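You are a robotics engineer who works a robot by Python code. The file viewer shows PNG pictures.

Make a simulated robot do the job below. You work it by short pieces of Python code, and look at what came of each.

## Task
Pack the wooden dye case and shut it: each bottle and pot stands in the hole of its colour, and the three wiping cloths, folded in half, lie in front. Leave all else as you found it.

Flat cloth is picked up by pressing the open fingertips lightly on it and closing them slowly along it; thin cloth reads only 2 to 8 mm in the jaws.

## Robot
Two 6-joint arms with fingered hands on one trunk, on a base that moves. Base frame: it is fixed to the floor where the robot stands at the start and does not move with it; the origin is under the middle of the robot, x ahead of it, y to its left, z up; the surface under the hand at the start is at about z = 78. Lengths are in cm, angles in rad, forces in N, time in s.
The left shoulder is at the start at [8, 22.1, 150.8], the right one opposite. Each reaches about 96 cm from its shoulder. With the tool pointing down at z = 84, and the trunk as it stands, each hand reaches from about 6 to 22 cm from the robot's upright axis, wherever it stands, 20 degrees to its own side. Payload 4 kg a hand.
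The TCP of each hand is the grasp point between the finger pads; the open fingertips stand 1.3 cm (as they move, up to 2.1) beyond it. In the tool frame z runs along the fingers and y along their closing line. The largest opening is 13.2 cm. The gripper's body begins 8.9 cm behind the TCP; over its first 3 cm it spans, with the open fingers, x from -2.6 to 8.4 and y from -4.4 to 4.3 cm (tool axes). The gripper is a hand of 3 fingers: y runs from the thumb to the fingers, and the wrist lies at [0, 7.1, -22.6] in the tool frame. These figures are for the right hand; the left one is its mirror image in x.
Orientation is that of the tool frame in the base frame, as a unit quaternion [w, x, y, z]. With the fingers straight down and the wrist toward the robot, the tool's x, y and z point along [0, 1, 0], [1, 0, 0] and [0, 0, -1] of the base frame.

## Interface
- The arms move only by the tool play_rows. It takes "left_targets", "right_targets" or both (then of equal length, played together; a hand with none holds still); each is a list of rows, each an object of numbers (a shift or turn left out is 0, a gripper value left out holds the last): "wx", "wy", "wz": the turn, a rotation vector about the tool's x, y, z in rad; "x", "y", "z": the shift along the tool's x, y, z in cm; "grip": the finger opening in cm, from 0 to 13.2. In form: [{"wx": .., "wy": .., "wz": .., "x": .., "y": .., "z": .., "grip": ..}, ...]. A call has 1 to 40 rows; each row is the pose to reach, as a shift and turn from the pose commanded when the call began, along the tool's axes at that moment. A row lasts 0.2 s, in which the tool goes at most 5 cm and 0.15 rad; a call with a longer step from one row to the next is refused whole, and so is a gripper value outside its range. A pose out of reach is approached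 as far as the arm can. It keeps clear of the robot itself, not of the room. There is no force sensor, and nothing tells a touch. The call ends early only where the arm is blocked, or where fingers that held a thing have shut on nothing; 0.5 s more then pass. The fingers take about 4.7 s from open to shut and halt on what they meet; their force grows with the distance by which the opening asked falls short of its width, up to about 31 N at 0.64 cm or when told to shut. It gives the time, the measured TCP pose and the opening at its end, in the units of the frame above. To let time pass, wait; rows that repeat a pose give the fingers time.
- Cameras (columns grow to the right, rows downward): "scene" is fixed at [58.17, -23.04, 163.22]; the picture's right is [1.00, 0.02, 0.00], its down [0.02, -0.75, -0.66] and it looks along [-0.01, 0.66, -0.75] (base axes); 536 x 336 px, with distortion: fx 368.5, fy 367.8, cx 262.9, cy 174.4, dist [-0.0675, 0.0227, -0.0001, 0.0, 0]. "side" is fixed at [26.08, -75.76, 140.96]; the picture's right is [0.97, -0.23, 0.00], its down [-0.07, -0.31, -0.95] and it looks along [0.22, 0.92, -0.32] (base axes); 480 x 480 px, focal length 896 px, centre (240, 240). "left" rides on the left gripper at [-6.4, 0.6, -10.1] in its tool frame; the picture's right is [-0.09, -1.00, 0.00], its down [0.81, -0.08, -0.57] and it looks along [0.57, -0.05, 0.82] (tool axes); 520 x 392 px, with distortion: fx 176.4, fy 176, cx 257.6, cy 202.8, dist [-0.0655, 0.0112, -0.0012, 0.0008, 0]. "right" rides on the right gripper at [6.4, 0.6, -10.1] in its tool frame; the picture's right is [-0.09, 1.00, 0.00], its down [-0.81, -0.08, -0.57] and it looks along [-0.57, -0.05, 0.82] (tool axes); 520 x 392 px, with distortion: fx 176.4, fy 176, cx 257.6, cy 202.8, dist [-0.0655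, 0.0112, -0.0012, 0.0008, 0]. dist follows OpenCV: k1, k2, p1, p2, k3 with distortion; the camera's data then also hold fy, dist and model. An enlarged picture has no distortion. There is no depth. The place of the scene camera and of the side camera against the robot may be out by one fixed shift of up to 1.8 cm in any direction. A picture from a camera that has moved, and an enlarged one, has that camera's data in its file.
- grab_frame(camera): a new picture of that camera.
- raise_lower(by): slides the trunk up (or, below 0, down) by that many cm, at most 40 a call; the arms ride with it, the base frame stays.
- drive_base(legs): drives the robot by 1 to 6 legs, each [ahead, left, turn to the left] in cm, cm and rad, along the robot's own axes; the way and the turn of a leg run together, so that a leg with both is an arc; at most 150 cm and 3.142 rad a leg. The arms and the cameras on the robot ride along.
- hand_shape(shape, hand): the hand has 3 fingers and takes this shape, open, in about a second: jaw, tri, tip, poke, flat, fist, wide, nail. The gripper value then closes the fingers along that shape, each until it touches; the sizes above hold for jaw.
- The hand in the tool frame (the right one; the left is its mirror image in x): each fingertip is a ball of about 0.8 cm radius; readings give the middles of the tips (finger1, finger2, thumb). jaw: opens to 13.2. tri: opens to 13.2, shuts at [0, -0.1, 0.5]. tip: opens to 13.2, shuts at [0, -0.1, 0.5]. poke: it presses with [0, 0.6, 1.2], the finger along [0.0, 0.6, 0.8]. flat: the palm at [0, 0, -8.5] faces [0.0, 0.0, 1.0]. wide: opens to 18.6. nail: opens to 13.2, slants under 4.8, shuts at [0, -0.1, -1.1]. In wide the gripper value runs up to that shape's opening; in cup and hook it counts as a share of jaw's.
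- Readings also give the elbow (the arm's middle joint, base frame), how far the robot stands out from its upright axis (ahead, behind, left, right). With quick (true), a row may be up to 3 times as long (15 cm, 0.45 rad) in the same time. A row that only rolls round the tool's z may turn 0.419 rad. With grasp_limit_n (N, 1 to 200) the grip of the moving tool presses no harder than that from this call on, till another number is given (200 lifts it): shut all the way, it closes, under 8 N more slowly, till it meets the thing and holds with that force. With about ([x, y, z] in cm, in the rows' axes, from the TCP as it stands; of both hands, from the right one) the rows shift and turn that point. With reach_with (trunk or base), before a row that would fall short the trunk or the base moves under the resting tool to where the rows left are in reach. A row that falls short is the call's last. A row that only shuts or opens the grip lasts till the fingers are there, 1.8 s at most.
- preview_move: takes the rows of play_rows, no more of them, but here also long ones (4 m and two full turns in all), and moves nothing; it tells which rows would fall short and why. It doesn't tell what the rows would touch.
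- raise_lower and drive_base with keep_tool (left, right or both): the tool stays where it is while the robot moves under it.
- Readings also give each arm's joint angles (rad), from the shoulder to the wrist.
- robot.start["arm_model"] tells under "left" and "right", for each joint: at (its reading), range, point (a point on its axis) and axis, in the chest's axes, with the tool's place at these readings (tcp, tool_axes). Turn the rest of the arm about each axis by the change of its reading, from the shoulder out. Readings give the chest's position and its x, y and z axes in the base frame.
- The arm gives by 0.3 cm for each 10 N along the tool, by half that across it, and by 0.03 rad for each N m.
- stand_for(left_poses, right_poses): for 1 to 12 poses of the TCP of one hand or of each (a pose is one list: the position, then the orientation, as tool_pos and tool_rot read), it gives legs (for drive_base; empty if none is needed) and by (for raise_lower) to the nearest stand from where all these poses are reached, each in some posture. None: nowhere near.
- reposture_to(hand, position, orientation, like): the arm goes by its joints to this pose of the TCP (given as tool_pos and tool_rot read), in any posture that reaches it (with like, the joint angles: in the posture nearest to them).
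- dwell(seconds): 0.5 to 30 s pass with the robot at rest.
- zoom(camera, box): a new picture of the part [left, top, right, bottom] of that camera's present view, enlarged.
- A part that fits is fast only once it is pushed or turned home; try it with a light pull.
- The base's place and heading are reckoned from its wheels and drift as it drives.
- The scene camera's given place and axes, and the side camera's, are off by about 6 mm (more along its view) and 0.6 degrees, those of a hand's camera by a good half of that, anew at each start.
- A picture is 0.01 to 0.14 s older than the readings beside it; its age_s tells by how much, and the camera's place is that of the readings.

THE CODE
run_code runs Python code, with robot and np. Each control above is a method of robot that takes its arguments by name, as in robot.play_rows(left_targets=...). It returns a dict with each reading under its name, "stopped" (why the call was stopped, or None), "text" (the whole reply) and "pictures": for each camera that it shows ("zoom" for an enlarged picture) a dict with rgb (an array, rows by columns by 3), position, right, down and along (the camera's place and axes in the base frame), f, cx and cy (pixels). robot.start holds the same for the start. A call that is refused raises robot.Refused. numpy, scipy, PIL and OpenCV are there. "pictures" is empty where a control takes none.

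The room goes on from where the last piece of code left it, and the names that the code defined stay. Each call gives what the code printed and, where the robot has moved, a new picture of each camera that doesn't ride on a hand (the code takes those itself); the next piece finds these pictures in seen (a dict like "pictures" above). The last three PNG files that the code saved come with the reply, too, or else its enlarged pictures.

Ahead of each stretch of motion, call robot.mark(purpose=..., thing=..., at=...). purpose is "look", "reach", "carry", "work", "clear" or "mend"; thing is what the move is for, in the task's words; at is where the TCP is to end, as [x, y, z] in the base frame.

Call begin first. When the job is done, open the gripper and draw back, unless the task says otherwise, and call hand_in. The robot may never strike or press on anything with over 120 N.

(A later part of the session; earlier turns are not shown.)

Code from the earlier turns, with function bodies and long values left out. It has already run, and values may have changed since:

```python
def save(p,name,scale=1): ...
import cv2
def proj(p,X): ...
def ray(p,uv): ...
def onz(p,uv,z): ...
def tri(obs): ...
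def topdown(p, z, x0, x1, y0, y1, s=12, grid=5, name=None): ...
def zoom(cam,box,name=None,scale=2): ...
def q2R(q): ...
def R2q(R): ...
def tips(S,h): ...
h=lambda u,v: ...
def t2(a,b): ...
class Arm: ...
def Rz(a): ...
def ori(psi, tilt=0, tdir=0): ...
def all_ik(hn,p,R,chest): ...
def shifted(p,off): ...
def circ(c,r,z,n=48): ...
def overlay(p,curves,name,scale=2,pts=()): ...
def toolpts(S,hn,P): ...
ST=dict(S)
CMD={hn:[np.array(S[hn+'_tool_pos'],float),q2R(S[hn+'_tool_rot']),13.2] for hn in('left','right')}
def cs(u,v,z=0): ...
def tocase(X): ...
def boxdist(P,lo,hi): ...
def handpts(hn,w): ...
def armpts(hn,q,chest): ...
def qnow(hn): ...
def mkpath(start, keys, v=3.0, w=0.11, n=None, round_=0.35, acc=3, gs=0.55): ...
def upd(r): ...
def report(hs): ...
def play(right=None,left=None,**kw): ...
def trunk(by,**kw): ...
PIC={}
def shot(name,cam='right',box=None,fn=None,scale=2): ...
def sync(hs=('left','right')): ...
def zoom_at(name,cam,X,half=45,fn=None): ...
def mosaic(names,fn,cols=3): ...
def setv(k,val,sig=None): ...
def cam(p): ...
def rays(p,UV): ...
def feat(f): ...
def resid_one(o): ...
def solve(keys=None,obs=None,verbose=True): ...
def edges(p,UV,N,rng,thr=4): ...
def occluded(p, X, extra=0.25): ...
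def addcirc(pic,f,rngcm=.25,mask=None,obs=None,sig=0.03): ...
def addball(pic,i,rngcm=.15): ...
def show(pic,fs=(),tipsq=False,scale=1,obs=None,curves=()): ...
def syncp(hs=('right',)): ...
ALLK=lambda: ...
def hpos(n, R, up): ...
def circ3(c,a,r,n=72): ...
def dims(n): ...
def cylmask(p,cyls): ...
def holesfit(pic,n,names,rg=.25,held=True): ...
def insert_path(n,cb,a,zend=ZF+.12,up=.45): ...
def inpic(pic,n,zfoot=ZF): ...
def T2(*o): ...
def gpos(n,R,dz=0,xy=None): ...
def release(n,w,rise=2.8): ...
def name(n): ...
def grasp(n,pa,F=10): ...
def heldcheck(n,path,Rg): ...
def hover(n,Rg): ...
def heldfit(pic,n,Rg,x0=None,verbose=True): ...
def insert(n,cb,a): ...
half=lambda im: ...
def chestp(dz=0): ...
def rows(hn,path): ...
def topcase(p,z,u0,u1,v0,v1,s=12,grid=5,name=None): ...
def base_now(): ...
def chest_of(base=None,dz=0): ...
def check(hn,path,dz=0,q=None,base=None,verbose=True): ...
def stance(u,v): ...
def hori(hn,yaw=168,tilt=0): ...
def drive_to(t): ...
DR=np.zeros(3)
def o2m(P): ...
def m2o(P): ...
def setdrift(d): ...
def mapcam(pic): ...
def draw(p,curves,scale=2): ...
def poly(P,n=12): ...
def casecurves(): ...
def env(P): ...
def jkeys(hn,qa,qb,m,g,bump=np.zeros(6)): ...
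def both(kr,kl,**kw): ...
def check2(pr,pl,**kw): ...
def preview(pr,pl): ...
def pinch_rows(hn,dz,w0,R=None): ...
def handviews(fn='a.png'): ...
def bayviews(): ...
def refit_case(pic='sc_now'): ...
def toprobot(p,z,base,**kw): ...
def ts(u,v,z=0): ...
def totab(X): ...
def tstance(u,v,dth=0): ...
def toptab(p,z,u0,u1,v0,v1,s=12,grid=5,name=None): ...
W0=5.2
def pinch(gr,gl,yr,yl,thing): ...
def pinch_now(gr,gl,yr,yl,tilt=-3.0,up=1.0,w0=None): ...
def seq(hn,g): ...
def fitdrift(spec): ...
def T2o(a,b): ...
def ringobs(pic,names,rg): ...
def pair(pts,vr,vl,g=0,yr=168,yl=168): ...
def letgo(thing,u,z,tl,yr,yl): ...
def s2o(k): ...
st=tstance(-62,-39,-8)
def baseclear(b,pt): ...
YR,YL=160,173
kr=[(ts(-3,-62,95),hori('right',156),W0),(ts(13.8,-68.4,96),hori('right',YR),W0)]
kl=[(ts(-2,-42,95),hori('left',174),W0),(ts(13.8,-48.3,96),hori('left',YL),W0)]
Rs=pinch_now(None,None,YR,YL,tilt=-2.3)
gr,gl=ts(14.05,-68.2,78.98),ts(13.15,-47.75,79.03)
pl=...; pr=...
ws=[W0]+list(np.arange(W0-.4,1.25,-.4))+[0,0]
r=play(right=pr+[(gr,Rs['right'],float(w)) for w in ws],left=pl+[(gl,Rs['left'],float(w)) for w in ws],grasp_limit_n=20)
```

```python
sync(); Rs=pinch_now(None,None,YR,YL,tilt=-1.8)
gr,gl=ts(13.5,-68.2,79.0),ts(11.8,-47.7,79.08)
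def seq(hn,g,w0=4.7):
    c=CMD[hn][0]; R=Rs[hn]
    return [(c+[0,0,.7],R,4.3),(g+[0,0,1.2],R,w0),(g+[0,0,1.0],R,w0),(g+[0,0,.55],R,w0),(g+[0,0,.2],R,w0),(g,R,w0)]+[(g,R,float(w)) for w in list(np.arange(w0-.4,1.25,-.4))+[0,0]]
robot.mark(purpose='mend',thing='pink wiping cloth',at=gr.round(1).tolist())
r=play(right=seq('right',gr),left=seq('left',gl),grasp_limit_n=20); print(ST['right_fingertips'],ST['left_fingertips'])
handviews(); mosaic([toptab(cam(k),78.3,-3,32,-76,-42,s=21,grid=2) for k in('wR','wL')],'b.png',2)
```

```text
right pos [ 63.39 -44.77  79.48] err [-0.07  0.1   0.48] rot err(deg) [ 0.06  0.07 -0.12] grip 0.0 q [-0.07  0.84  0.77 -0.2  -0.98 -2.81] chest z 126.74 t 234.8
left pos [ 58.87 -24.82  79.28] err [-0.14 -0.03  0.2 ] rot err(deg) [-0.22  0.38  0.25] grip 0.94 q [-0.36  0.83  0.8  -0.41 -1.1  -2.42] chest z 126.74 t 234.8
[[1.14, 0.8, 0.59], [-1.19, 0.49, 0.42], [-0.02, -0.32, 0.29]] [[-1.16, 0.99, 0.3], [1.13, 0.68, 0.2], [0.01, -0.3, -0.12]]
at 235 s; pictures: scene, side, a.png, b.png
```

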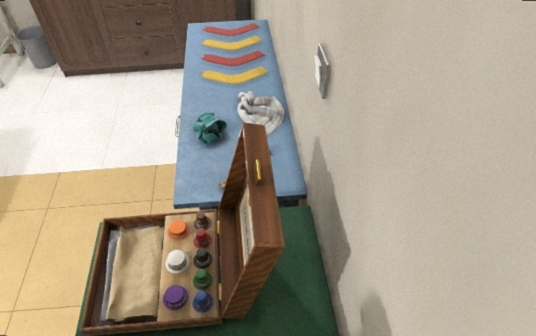

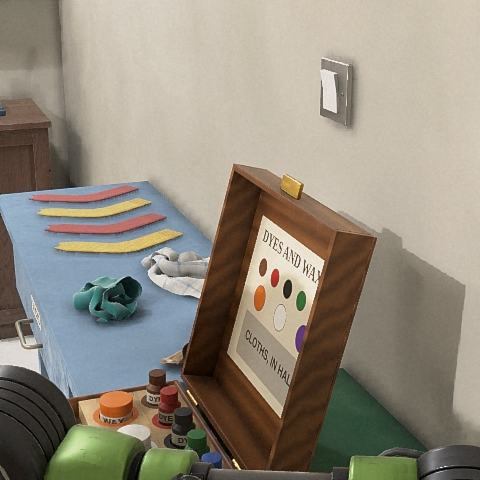

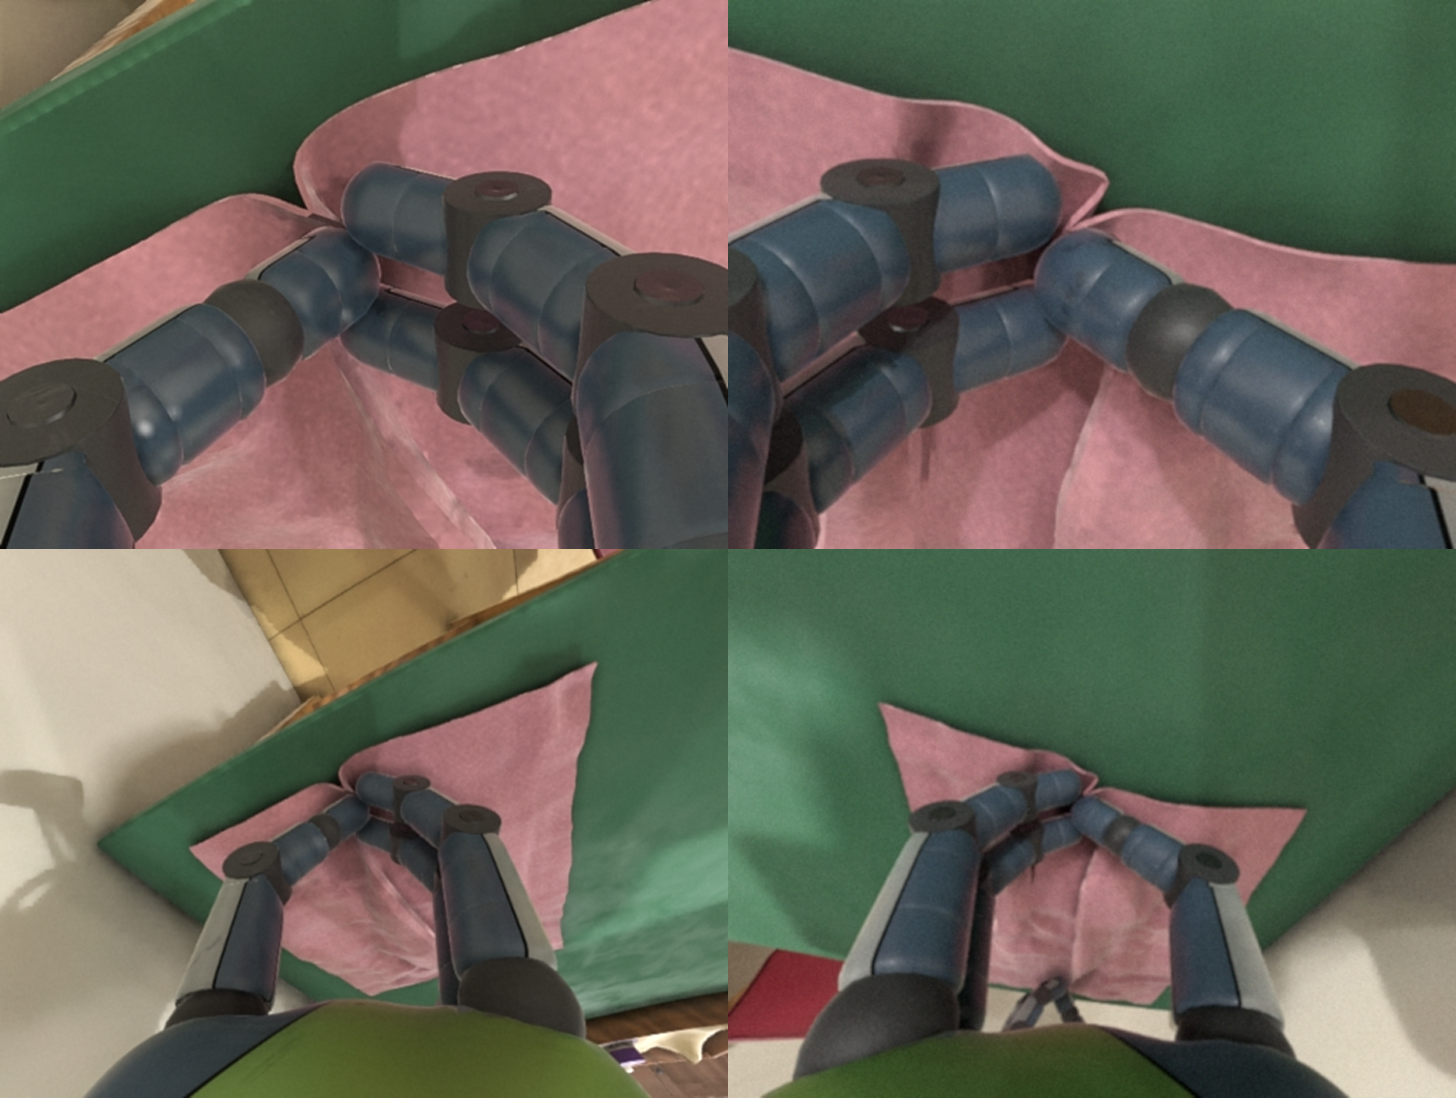

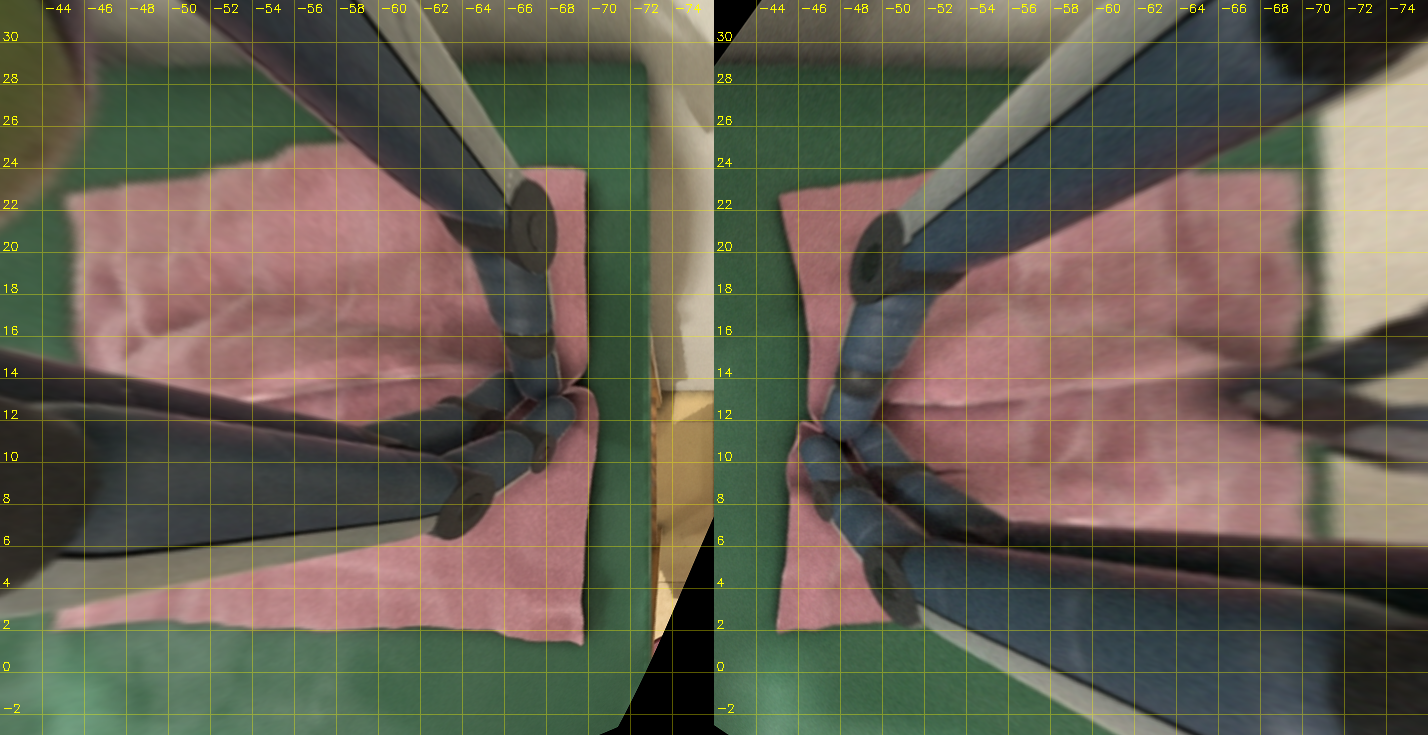

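```python
robot.mark(purpose='carry',thing='pink wiping cloth',at=cs(-21,-10,82.5).round(1).tolist())
pr,pl=both([(ts(13.4,-68.05,81.8),hori('right',YR),0)],[(ts(11.9,-47.8,81.8),hori('left',YL),0)],v=.6,acc=1)
play(right=pr,left=pl); print(ST['right_fingertips'],ST['left_fingertips'])
handviews()
```

```text
right pos [ 63.25 -44.71  81.69] err [-0.09  0.02 -0.11] rot err(deg) [ 0.23  0.63 -0.12] grip 0.0 q [-0.07  0.8   0.91 -0.2  -1.06 -2.82] chest z 126.73 t 237.0
left pos [ 59.06 -24.81  81.51] err [-0.06  0.06 -0.29] rot err(deg) [-0.13  0.39 -0.08] grip 0.19 q [-0.37  0.8   0.92 -0.42 -1.16 -2.45] chest z 126.73 t 237.0
[[1.2, 0.48, 0.48], [-1.19, 0.49, 0.42], [0.02, 0.09, 0.12]] [[-1.08, 0.55, 0.36], [1.22, 0.46, 0.29], [0.0, 0.08, -0.15]]
at 237 s; pictures: scene, side, a.png
```

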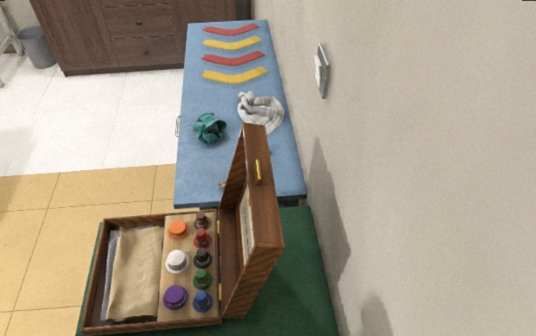

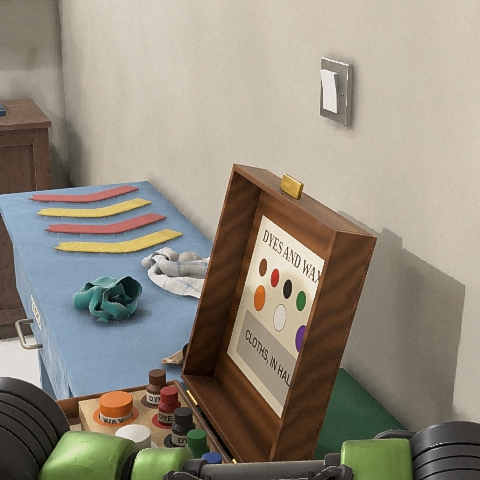

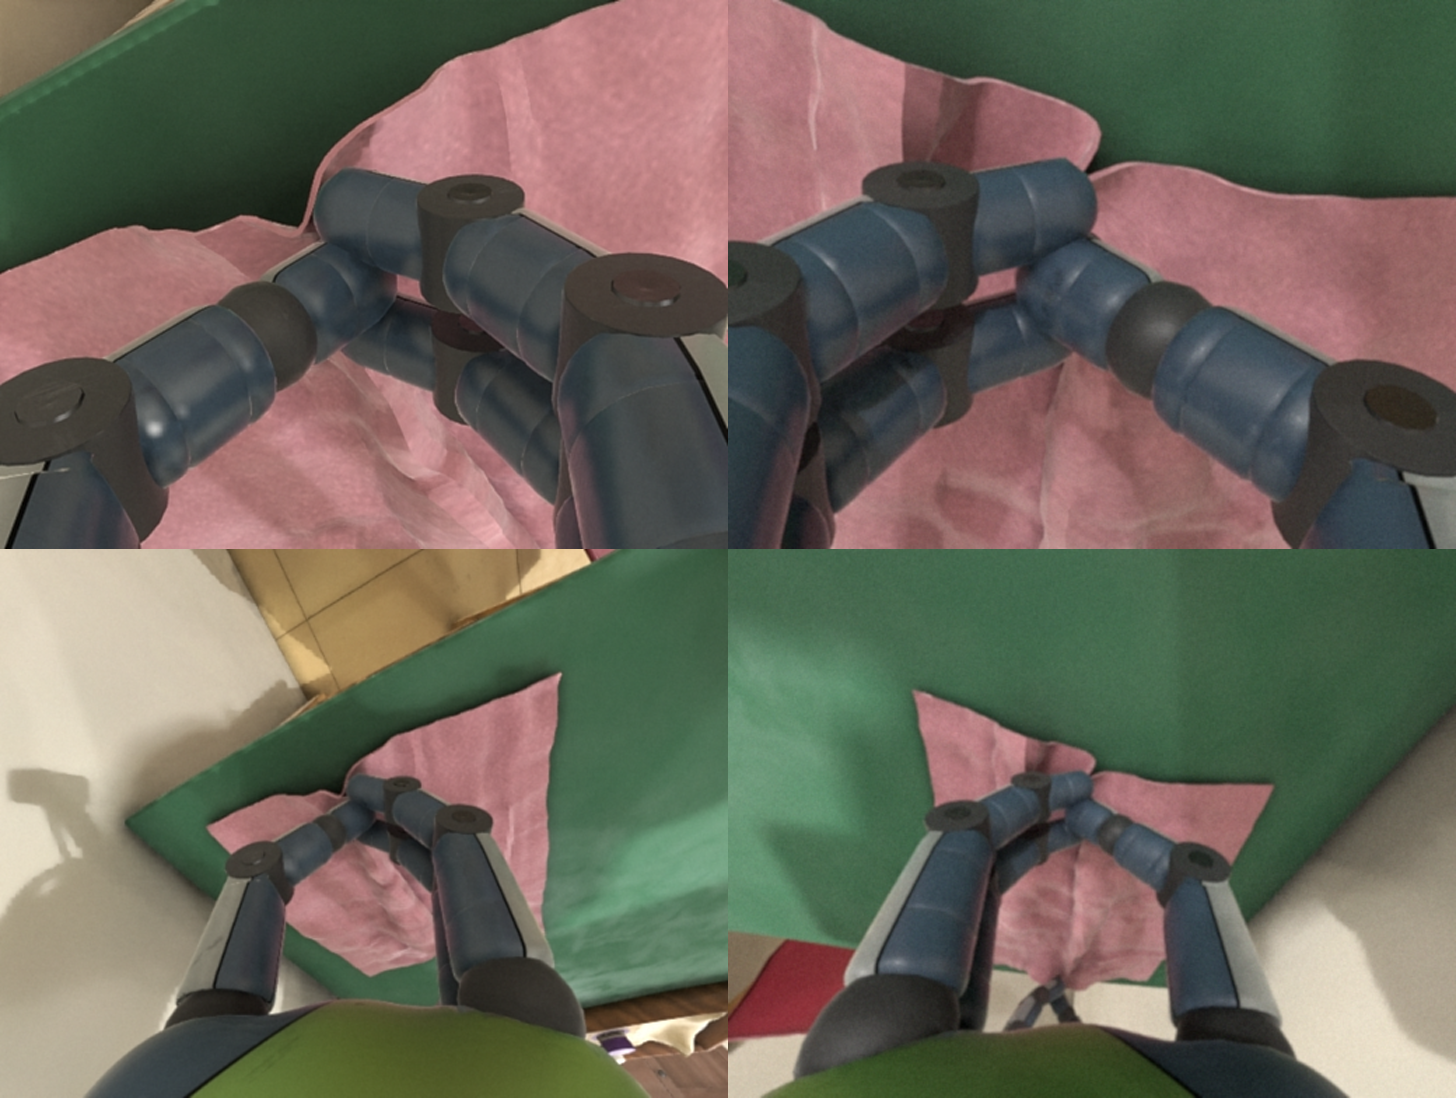

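```python
zoom_at('xR','right',np.array(ST['left_tool_pos'])+[0,-2,-1],45); zoom_at('xL','left',np.array(ST['right_tool_pos'])+[0,2,-1],45)
shot('zR','right',[215,150,305,218]); shot('zL','left',[215,150,305,218])
mosaic([cv2.resize(np.asarray(PIC[k]['rgb']),None,fx=1.4,fy=1.4,interpolation=cv2.INTER_CUBIC) for k in('zR','zL','xR','xL')],'a.png',2)
mosaic([toptab(cam(k),78.3,-3,32,-76,-42,s=21,grid=2) for k in('wR','wL')],'b.png',2)
```

```text
at 237 s; pictures: a.png, b.png
```

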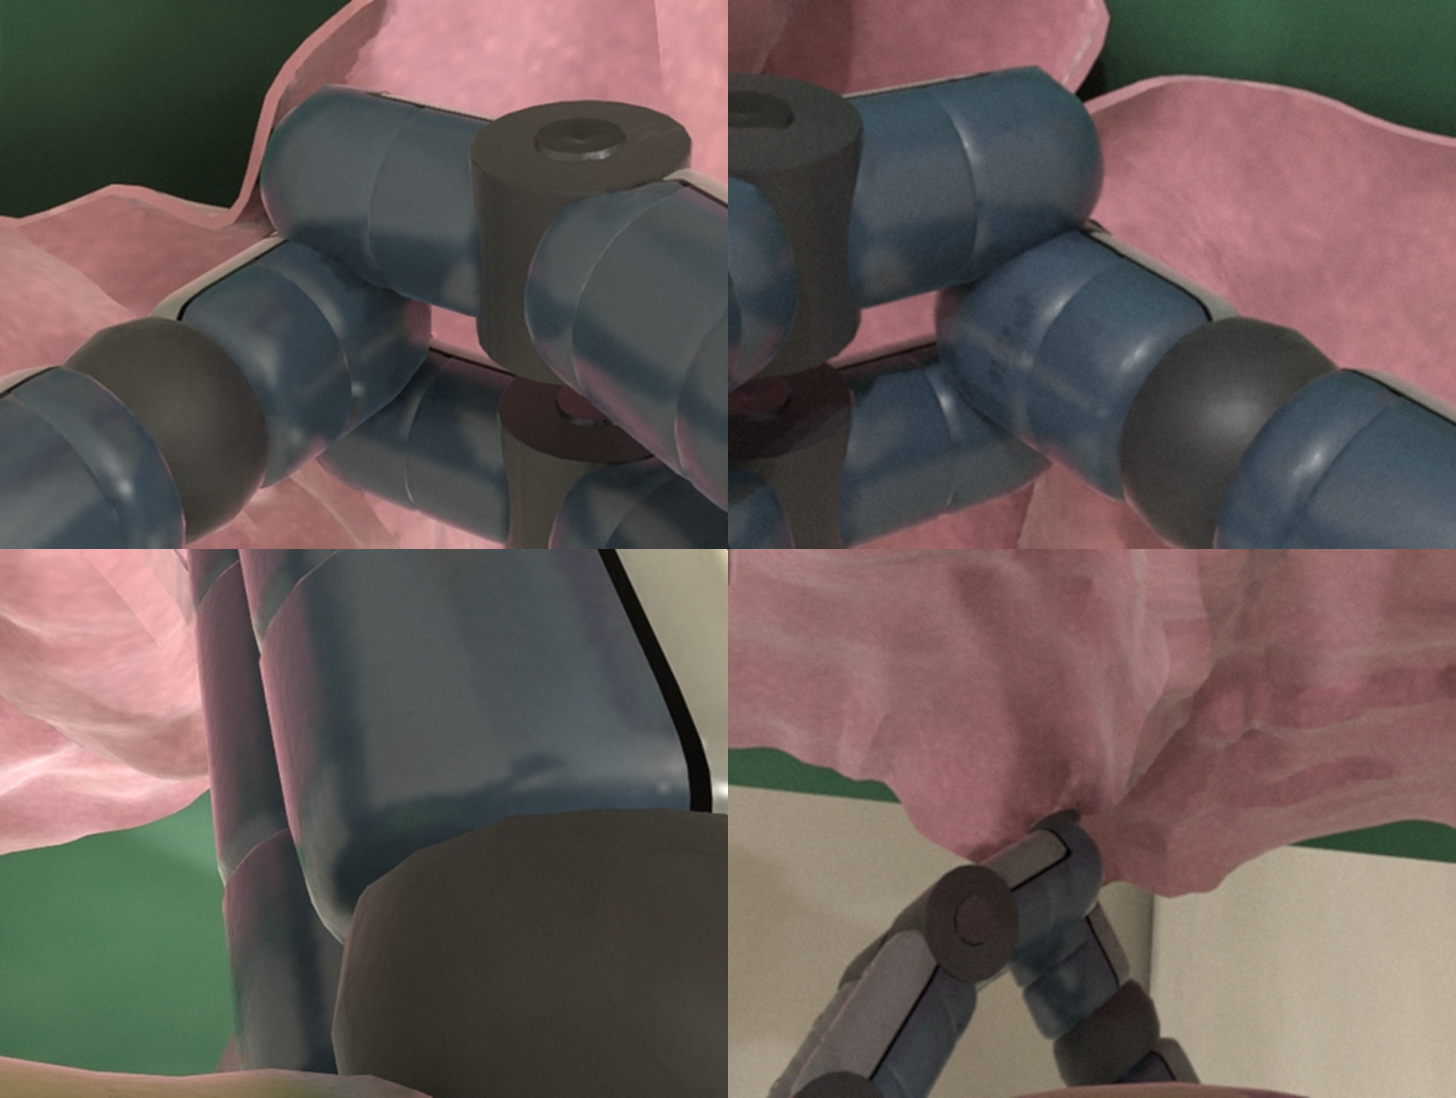

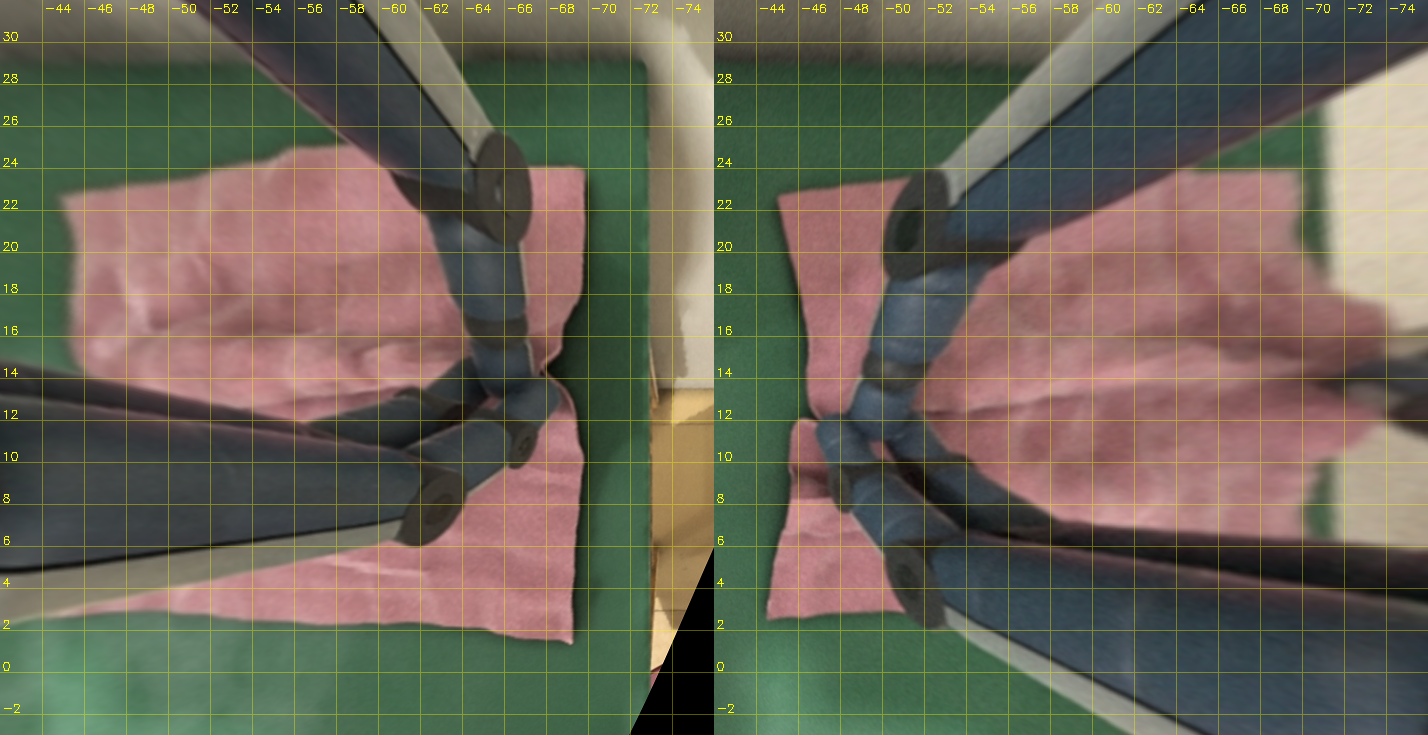

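```python
syncp(('left','right')); Rs=pinch_now(None,None,YR,YL,tilt=-1.5)
gr,gl=ts(13.35,-67.4,79.15),ts(11.8,-48.2,79.2); w0=4.3
def seq(hn,g):
    c=CMD[hn][0]; R=Rs[hn]; top=np.r_[g[:2],c[2]+.2]
    return [(top,R,0.0),(top,R,w0),(g+[0,0,1.6],R,w0),(g+[0,0,.8],R,w0),(g+[0,0,.3],R,w0),(g,R,w0)]+[(g,R,float(w)) for w in list(np.arange(w0-.4,1.25,-.4))+[0,0]]
robot.mark(purpose='mend',thing='pink wiping cloth',at=gr.round(1).tolist())
r=play(right=seq('right',gr),left=seq('left',gl),grasp_limit_n=20); print(ST['right_fingertips'],ST['left_fingertips'])
handviews(); mosaic([toptab(cam(k),78.3,-3,32,-76,-42,s=21,grid=2) for k in('wR','wL')],'b.png',2)
```

```text
right pos [ 63.3  -44.18  79.45] err [ 0.09 -0.08  0.3 ] rot err(deg) [-0.23  0.07 -0.12] grip 0.0 q [-0.08  0.83  0.81 -0.22 -0.99 -2.8 ] chest z 126.73 t 244.5
left pos [ 59.03 -25.29  79.29] err [-0.04 -0.01  0.09] rot err(deg) [-0.12  0.53 -0.08] grip 0.96 q [-0.37  0.83  0.79 -0.42 -1.1  -2.42] chest z 126.73 t 244.5
[[1.27, 0.55, 0.5], [-1.18, 0.43, 0.43], [0.05, -0.68, 0.39]] [[-1.19, 0.89, 0.29], [1.25, 0.84, 0.3], [0.02, -0.68, 0.04]]
at 245 s; pictures: scene, side, a.png, b.png
```

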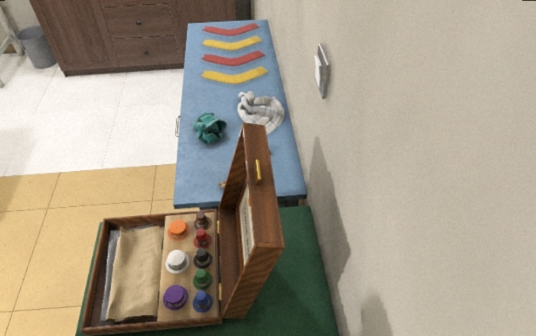

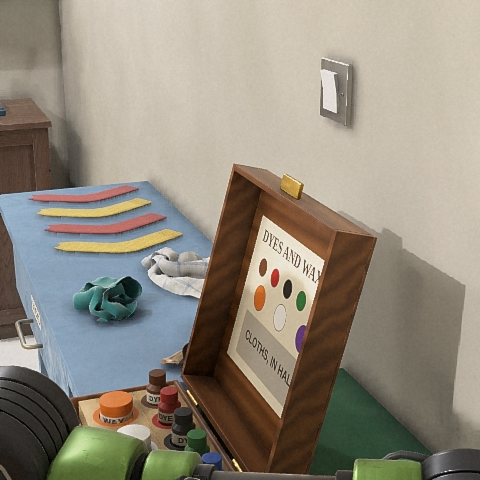

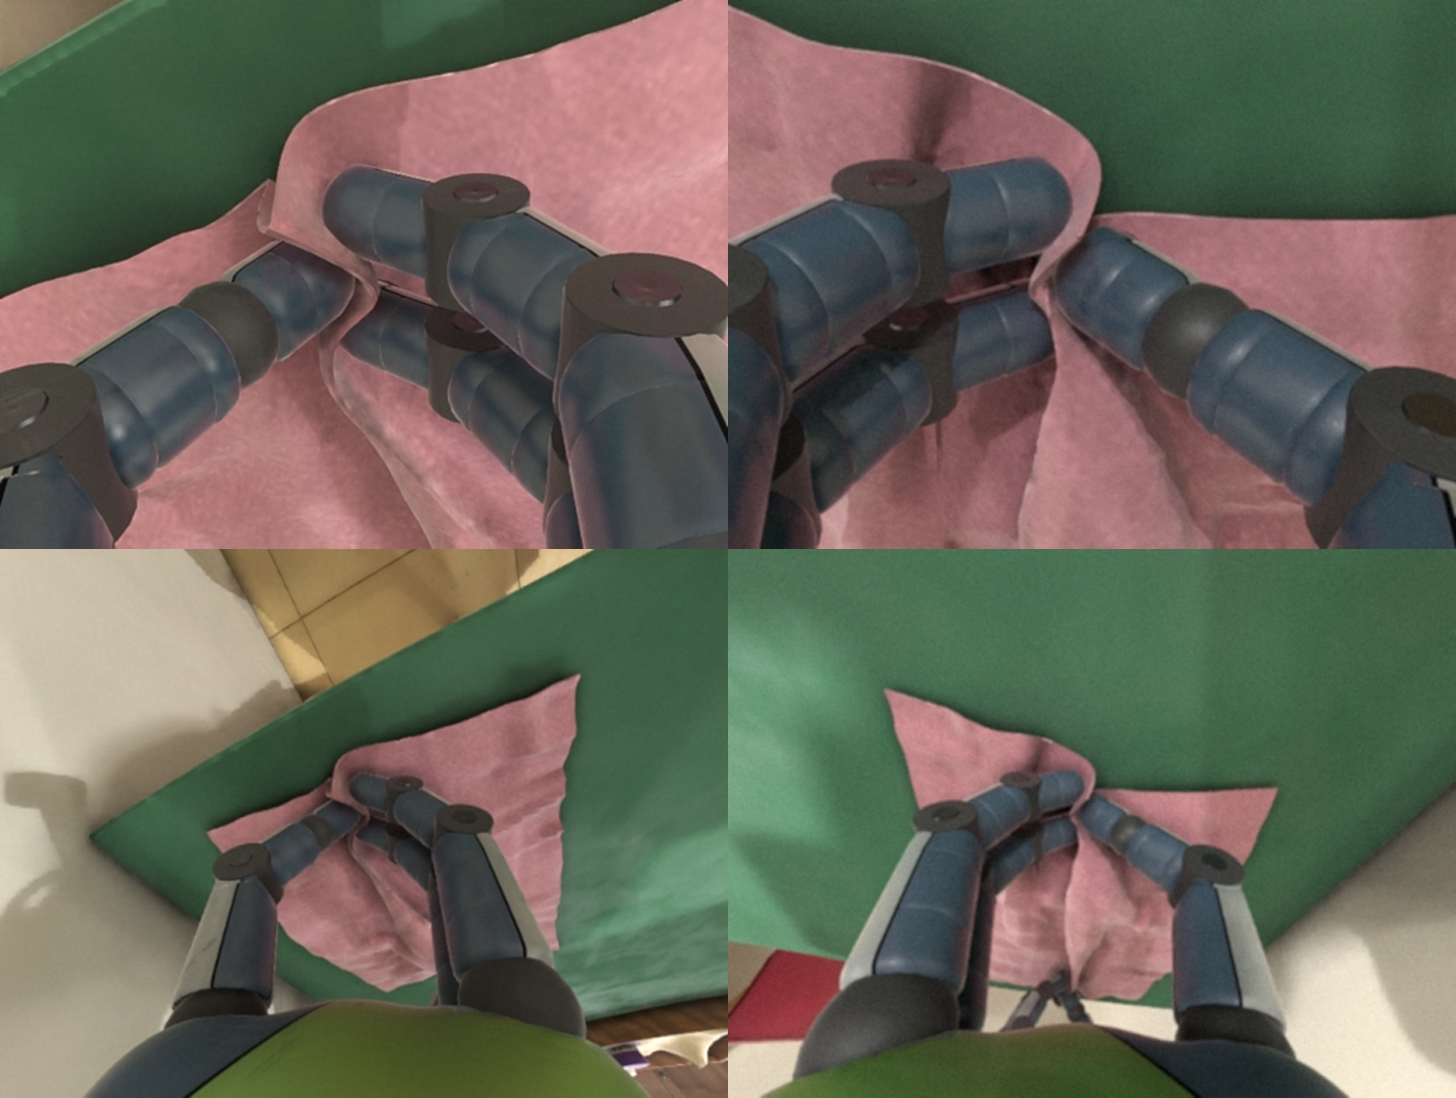

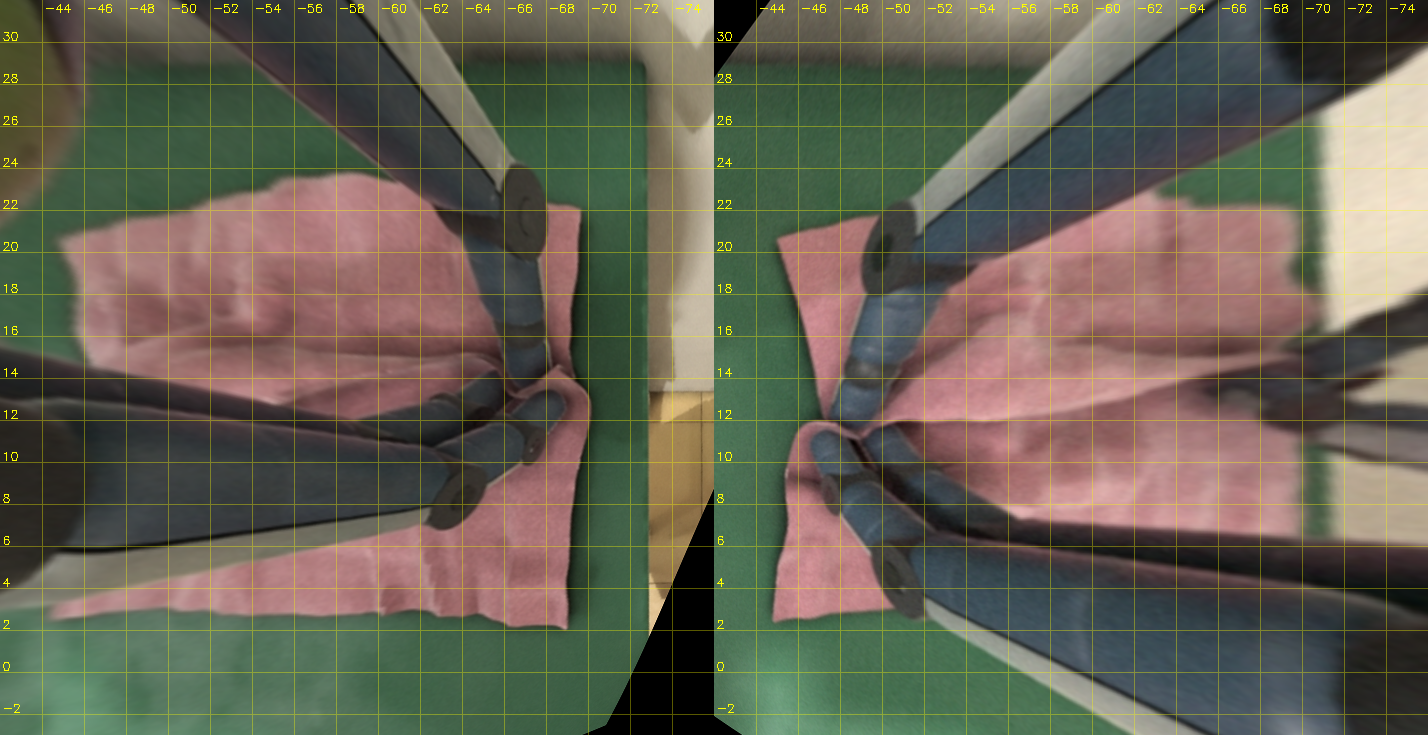

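```python
robot.mark(purpose='carry',thing='pink wiping cloth',at=cs(-21,-10,82.5).round(1).tolist())
pr,pl=both([(ts(13.2,-67.4,81.5),hori('right',YR),0,.7),(ts(12.7,-67.5,86),hori('right',YR),0)],[(ts(11.9,-48.2,81.5),hori('left',YL),0,.7),(ts(12.0,-48.1,86),hori('left',YL),0)],v=1.3,acc=1)
r=play(right=pr,left=pl); print(ST['right_fingertips'],ST['left_fingertips'])
handviews()
```

```text
right pos [ 62.57 -44.36  85.99] err [-0.01 -0.08 -0.01] rot err(deg) [-0.13  0.34 -0.12] grip 0.0 q [-0.08  0.79  1.06 -0.2  -1.18 -2.85] chest z 126.73 t 246.6
left pos [ 59.29 -25.13  86.04] err [0.03 0.03 0.04] rot err(deg) [-0.32  0.53 -0.08] grip 0.72 q [-0.37  0.82  1.   -0.4  -1.26 -2.5 ] chest z 126.73 t 246.6
[[1.27, 0.55, 0.5], [-1.18, 0.43, 0.43], [0.05, -0.68, 0.39]] [[-1.16, 0.65, 0.29], [1.25, 0.84, 0.3], [-0.06, -0.41, 0.15]]
at 247 s; pictures: scene, side, a.png
```

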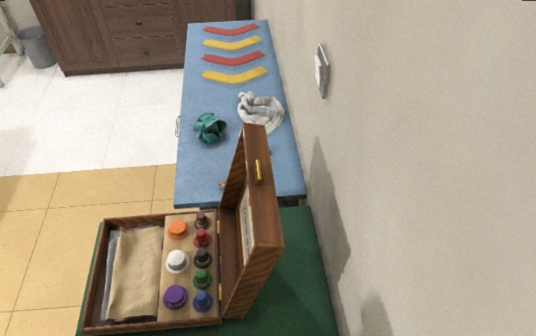

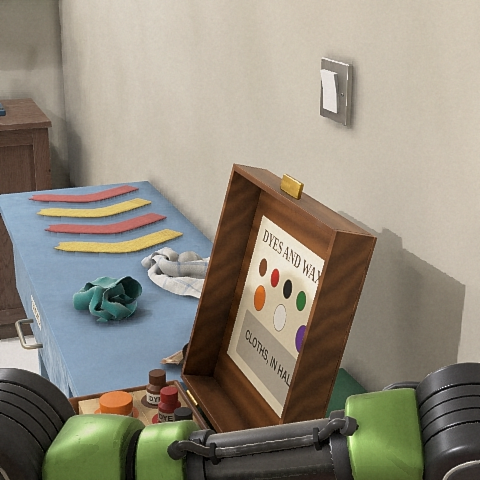

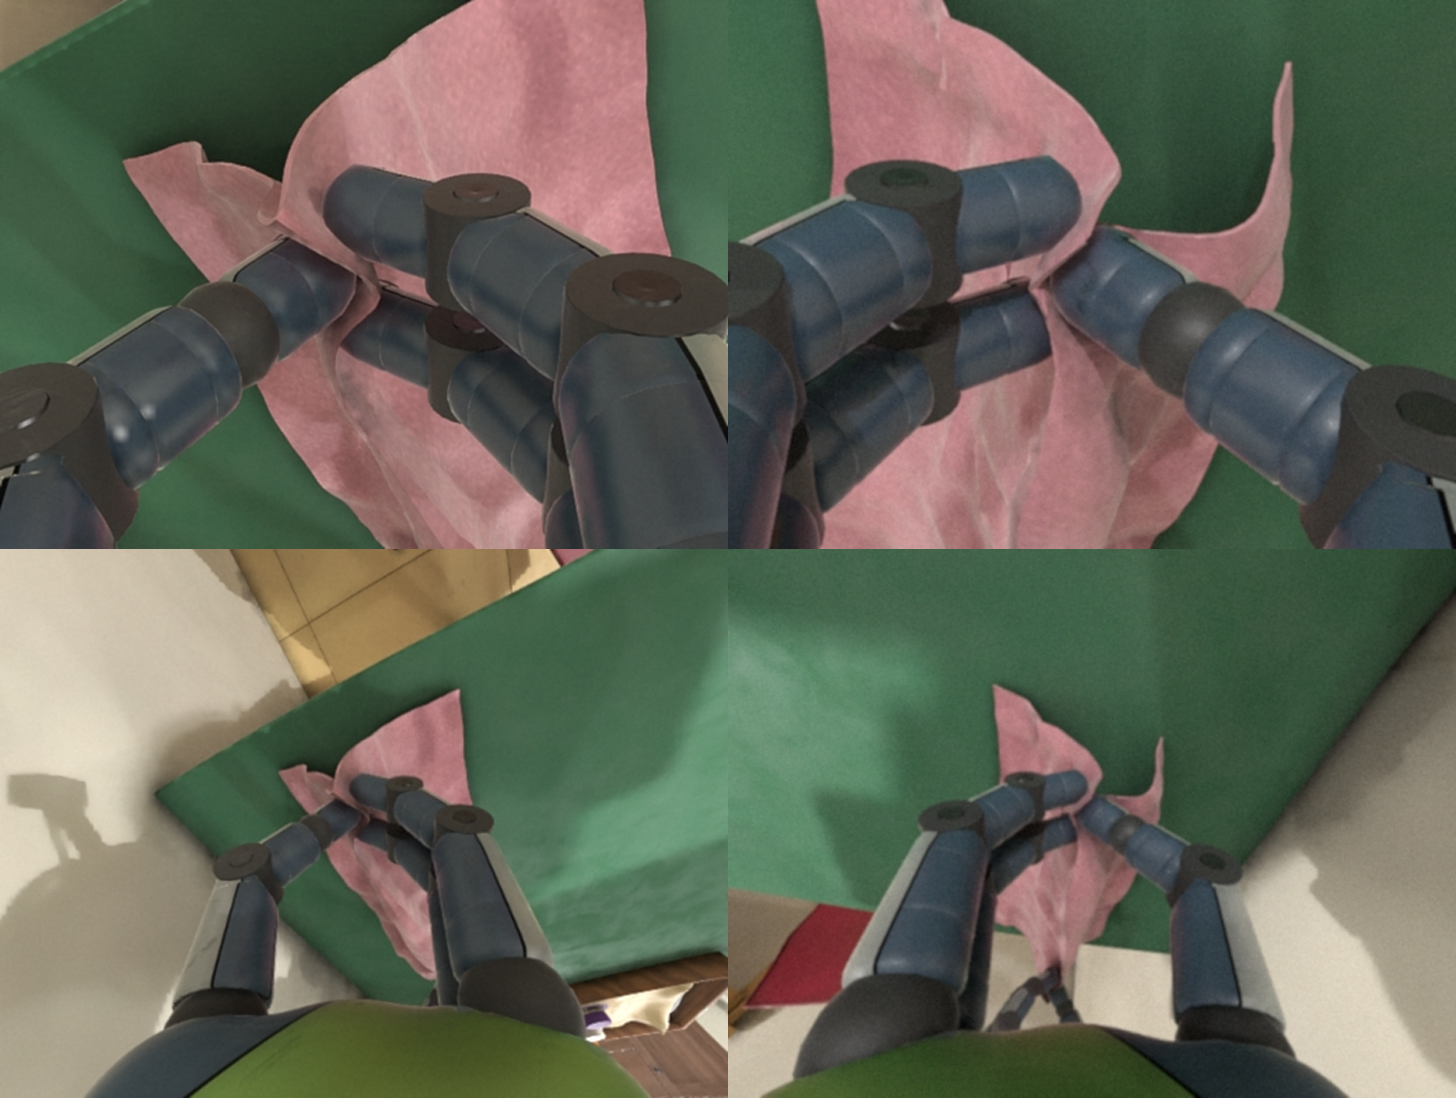

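```python
trunk(10)
b=base_now(); hd=np.degrees(b[2]); rb=lambda x,y,z:np.array([b[0],b[1],0])+Rz(hd)@np.array([x,y,z])
kr=[(rb(46,-9.7,96.3),ori(hd+160),0)]; kl=[(rb(46,9.7,96.3),ori(hd-171),0)]
pr,pl=both(kr,kl,v=2.4,acc=4); check2(pr,pl); print([round(float(np.linalg.norm(a[0]-c[0])),1) for a,c in zip(pr,pl)])
r=play(right=pr,left=pl)
if not r['stopped']:
    r=drive_to(stance(-60.5,0.8))
    shot('bR','right'); shot('bL','left')
    zoom_at('dR','right',cs(-4,-9,82),60); zoom_at('dR2','right',cs(-3,9,82),45)
    mosaic([draw(cam('bR'),casecurves(),2),draw(cam('bL'),casecurves(),2)],'a.png',1)
    shot('bS','scene',[40,150,270,336],'b.png')
    print(tocase(ST['right_tool_pos']),tocase(ST['left_tool_pos']))
```

```text
left pos [ 59.35 -25.11  95.87] err [ 0.09  0.05 -0.13] rot err(deg) [-0.41  0.6  -0.08] grip 0.72 q [-0.37  0.82  1.   -0.4  -1.26 -2.49] chest z 136.68 t 248.6
right pos [ 62.67 -44.37  95.92] err [ 0.09 -0.09 -0.08] rot err(deg) [-0.11  0.5  -0.12] grip 0.0 q [-0.08  0.79  1.06 -0.2  -1.18 -2.85] chest z 136.68 t 248.6
right 18 rows; ikerr 0.00 margin 0.15 (0, 5) dq 0.11 q [-0.44  0.06  2.22 -0.48 -1.73 -2.57] {}
left 18 rows; ikerr 0.01 margin 0.29 (17, 5) dq 0.11 q [-0.42  0.04  2.25 -0.36 -1.67 -2.71] {}
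 hands apart 9.5
[19.4, 19.4, 19.4, 19.4, 19.4, 19.3, 19.3, 19.3, 19.3, 19.3, 19.3, 19.3, 19.4, 19.4, 19.4, 19.4, 19.4, 19.4]
right pos [ 30.26 -35.2   96.57] err [ 0.01 -0.09  0.27] rot err(deg) [-0.13  0.19  0.27] grip 0.0 q [-0.45  0.07  2.22 -0.48 -1.74 -2.57] chest z 136.69 t 253.5
left pos [ 30.25 -15.71  96.39] err [-0.02 -0.    0.09] rot err(deg) [0.15 0.17 0.14] grip 0.7 q [-0.41  0.04  2.25 -0.36 -1.67 -2.72] chest z 136.69 t 253.5
base [-19.94  12.4    0.14] wanted [-19.75  13.23   0.14] stopped None
left pos [24.24 28.65 96.42] err [0.03 0.09 0.12] rot err(deg) [-0.05  0.32  0.31] grip 0.7 q [-0.41  0.04  2.25 -0.35 -1.67 -2.72] chest z 136.69 t 256.2
right pos [27.02  9.39 96.54] err [0.05 0.04 0.24] rot err(deg) [-0.13  0.34  0.36] grip 0.0 q [-0.45  0.07  2.22 -0.48 -1.74 -2.57] chest z 136.69 t 256.2
[-14.73  -9.54  96.54] [-14.79   9.92  96.42]
at 257 s; pictures: scene, side, a.png, b.png
```

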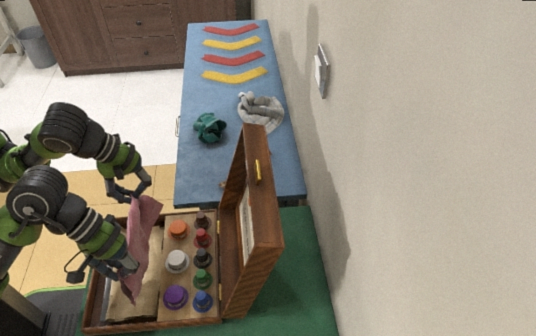

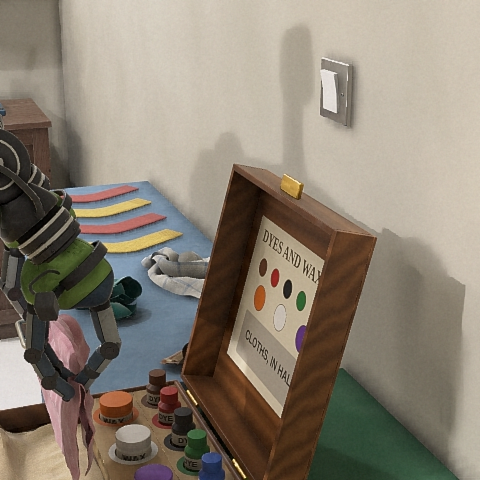

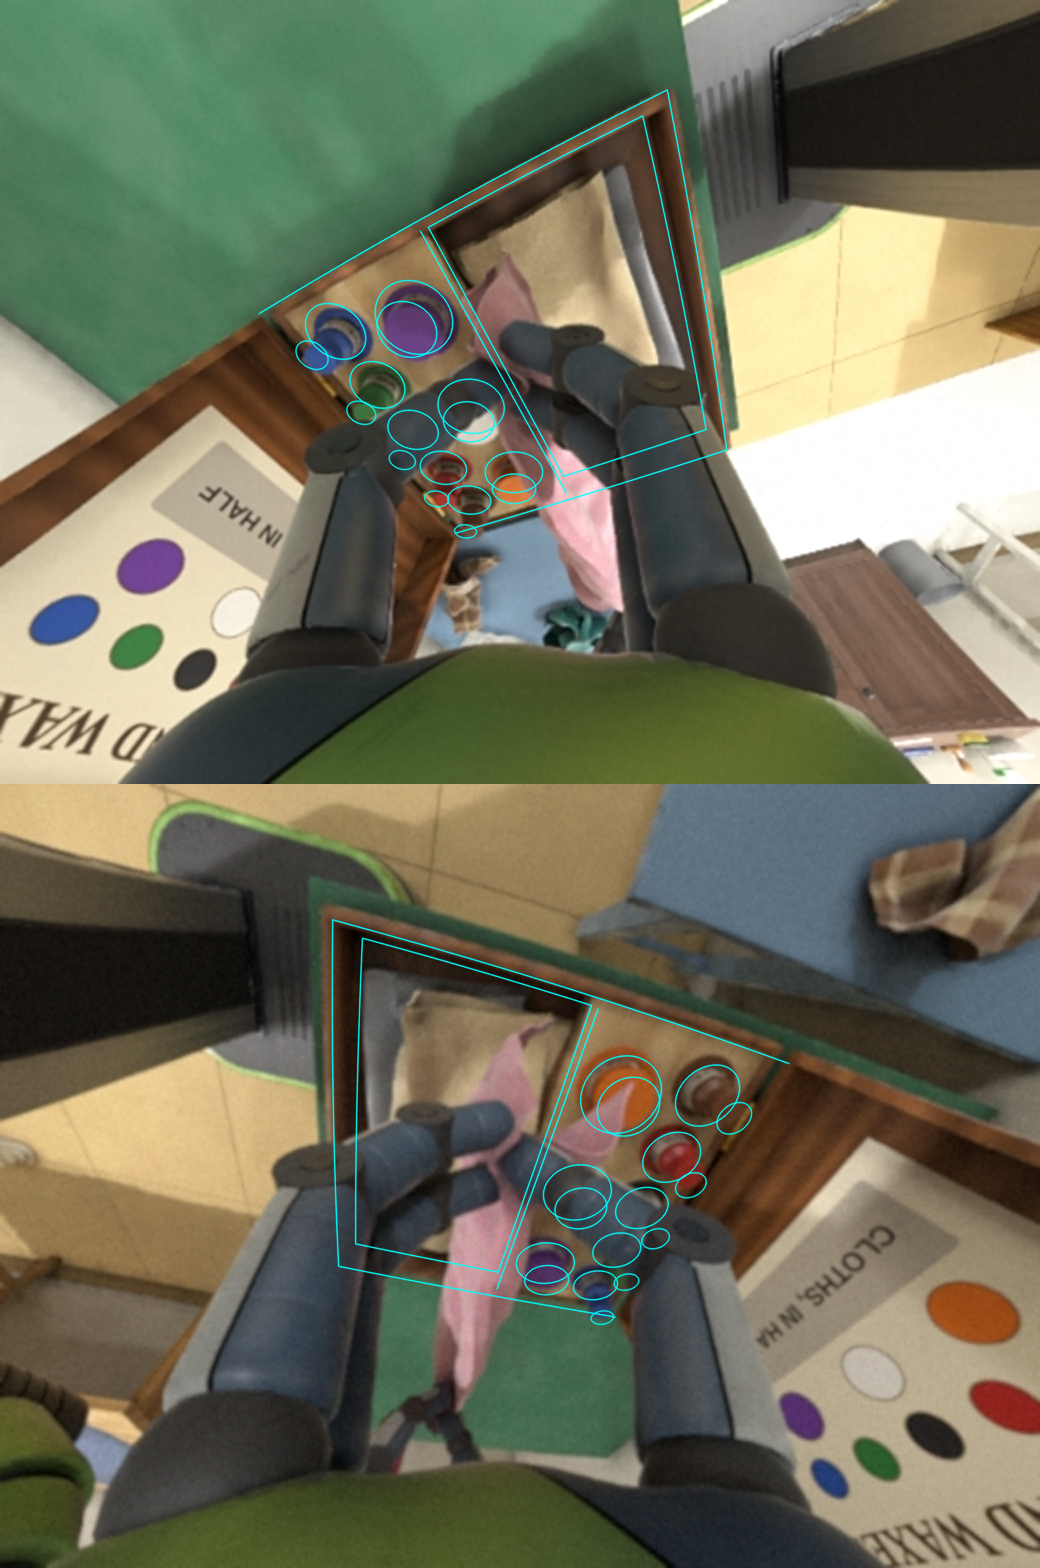

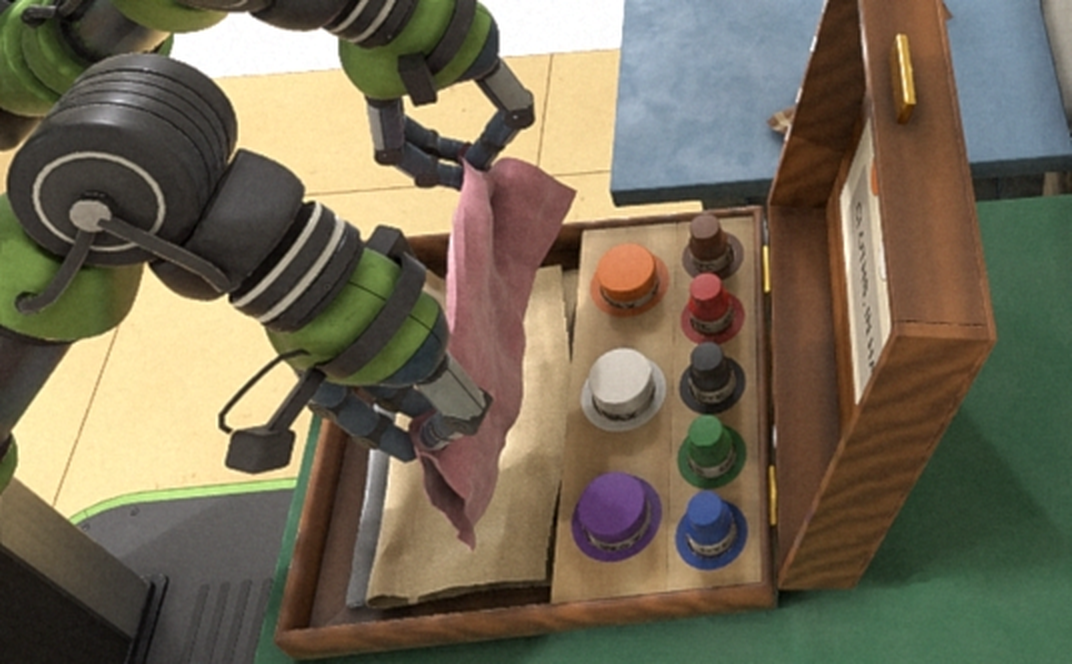

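```python
import inspect
print(DR)
try:
    r=fitdrift({'dR':['purple','blue','green'],'dR2':['orange','brown','red']})
    print(r)
except Exception as e:
    print('ERR',e)
print(DR)
```

```text
[ 0.15 -0.75 -0.84]
drift [ 0.28 -1.01  0.9 ] rms 0.04241812324019989 [('dR', 'purple', 49), ('dR', 'blue', 24), ('dR', 'green', 17), ('dR2', 'orange', 8), ('dR2', 'brown', 24), ('dR2', 'red', 13)]
None
[ 0.28 -1.01  0.9 ]
at 257 s; pictures: none, as the robot has not moved
```

```python
sync()
print(tocase(CMD['right'][0]),tocase(CMD['left'][0]))
for k in ['bR','bL','bS']: print(k,np.asarray(PIC[k]['rgb']).shape)
from PIL import Image
for k,fn in [('bR','a.png'),('bL','b.png'),('bS','c.png')]:
    im=np.asarray(PIC[k]['rgb']).astype(np.uint8)
    Image.fromarray(cv2.resize(im,None,fx=2,fy=2,interpolation=cv2.INTER_CUBIC)).save(fn)
```

```text
[-14.36 -10.25  96.54] [-15.01   9.19  96.42]
bR (392, 520, 3)
bL (392, 520, 3)
bS (332, 536, 3)
at 257 s; pictures: a.png, b.png, c.png
```

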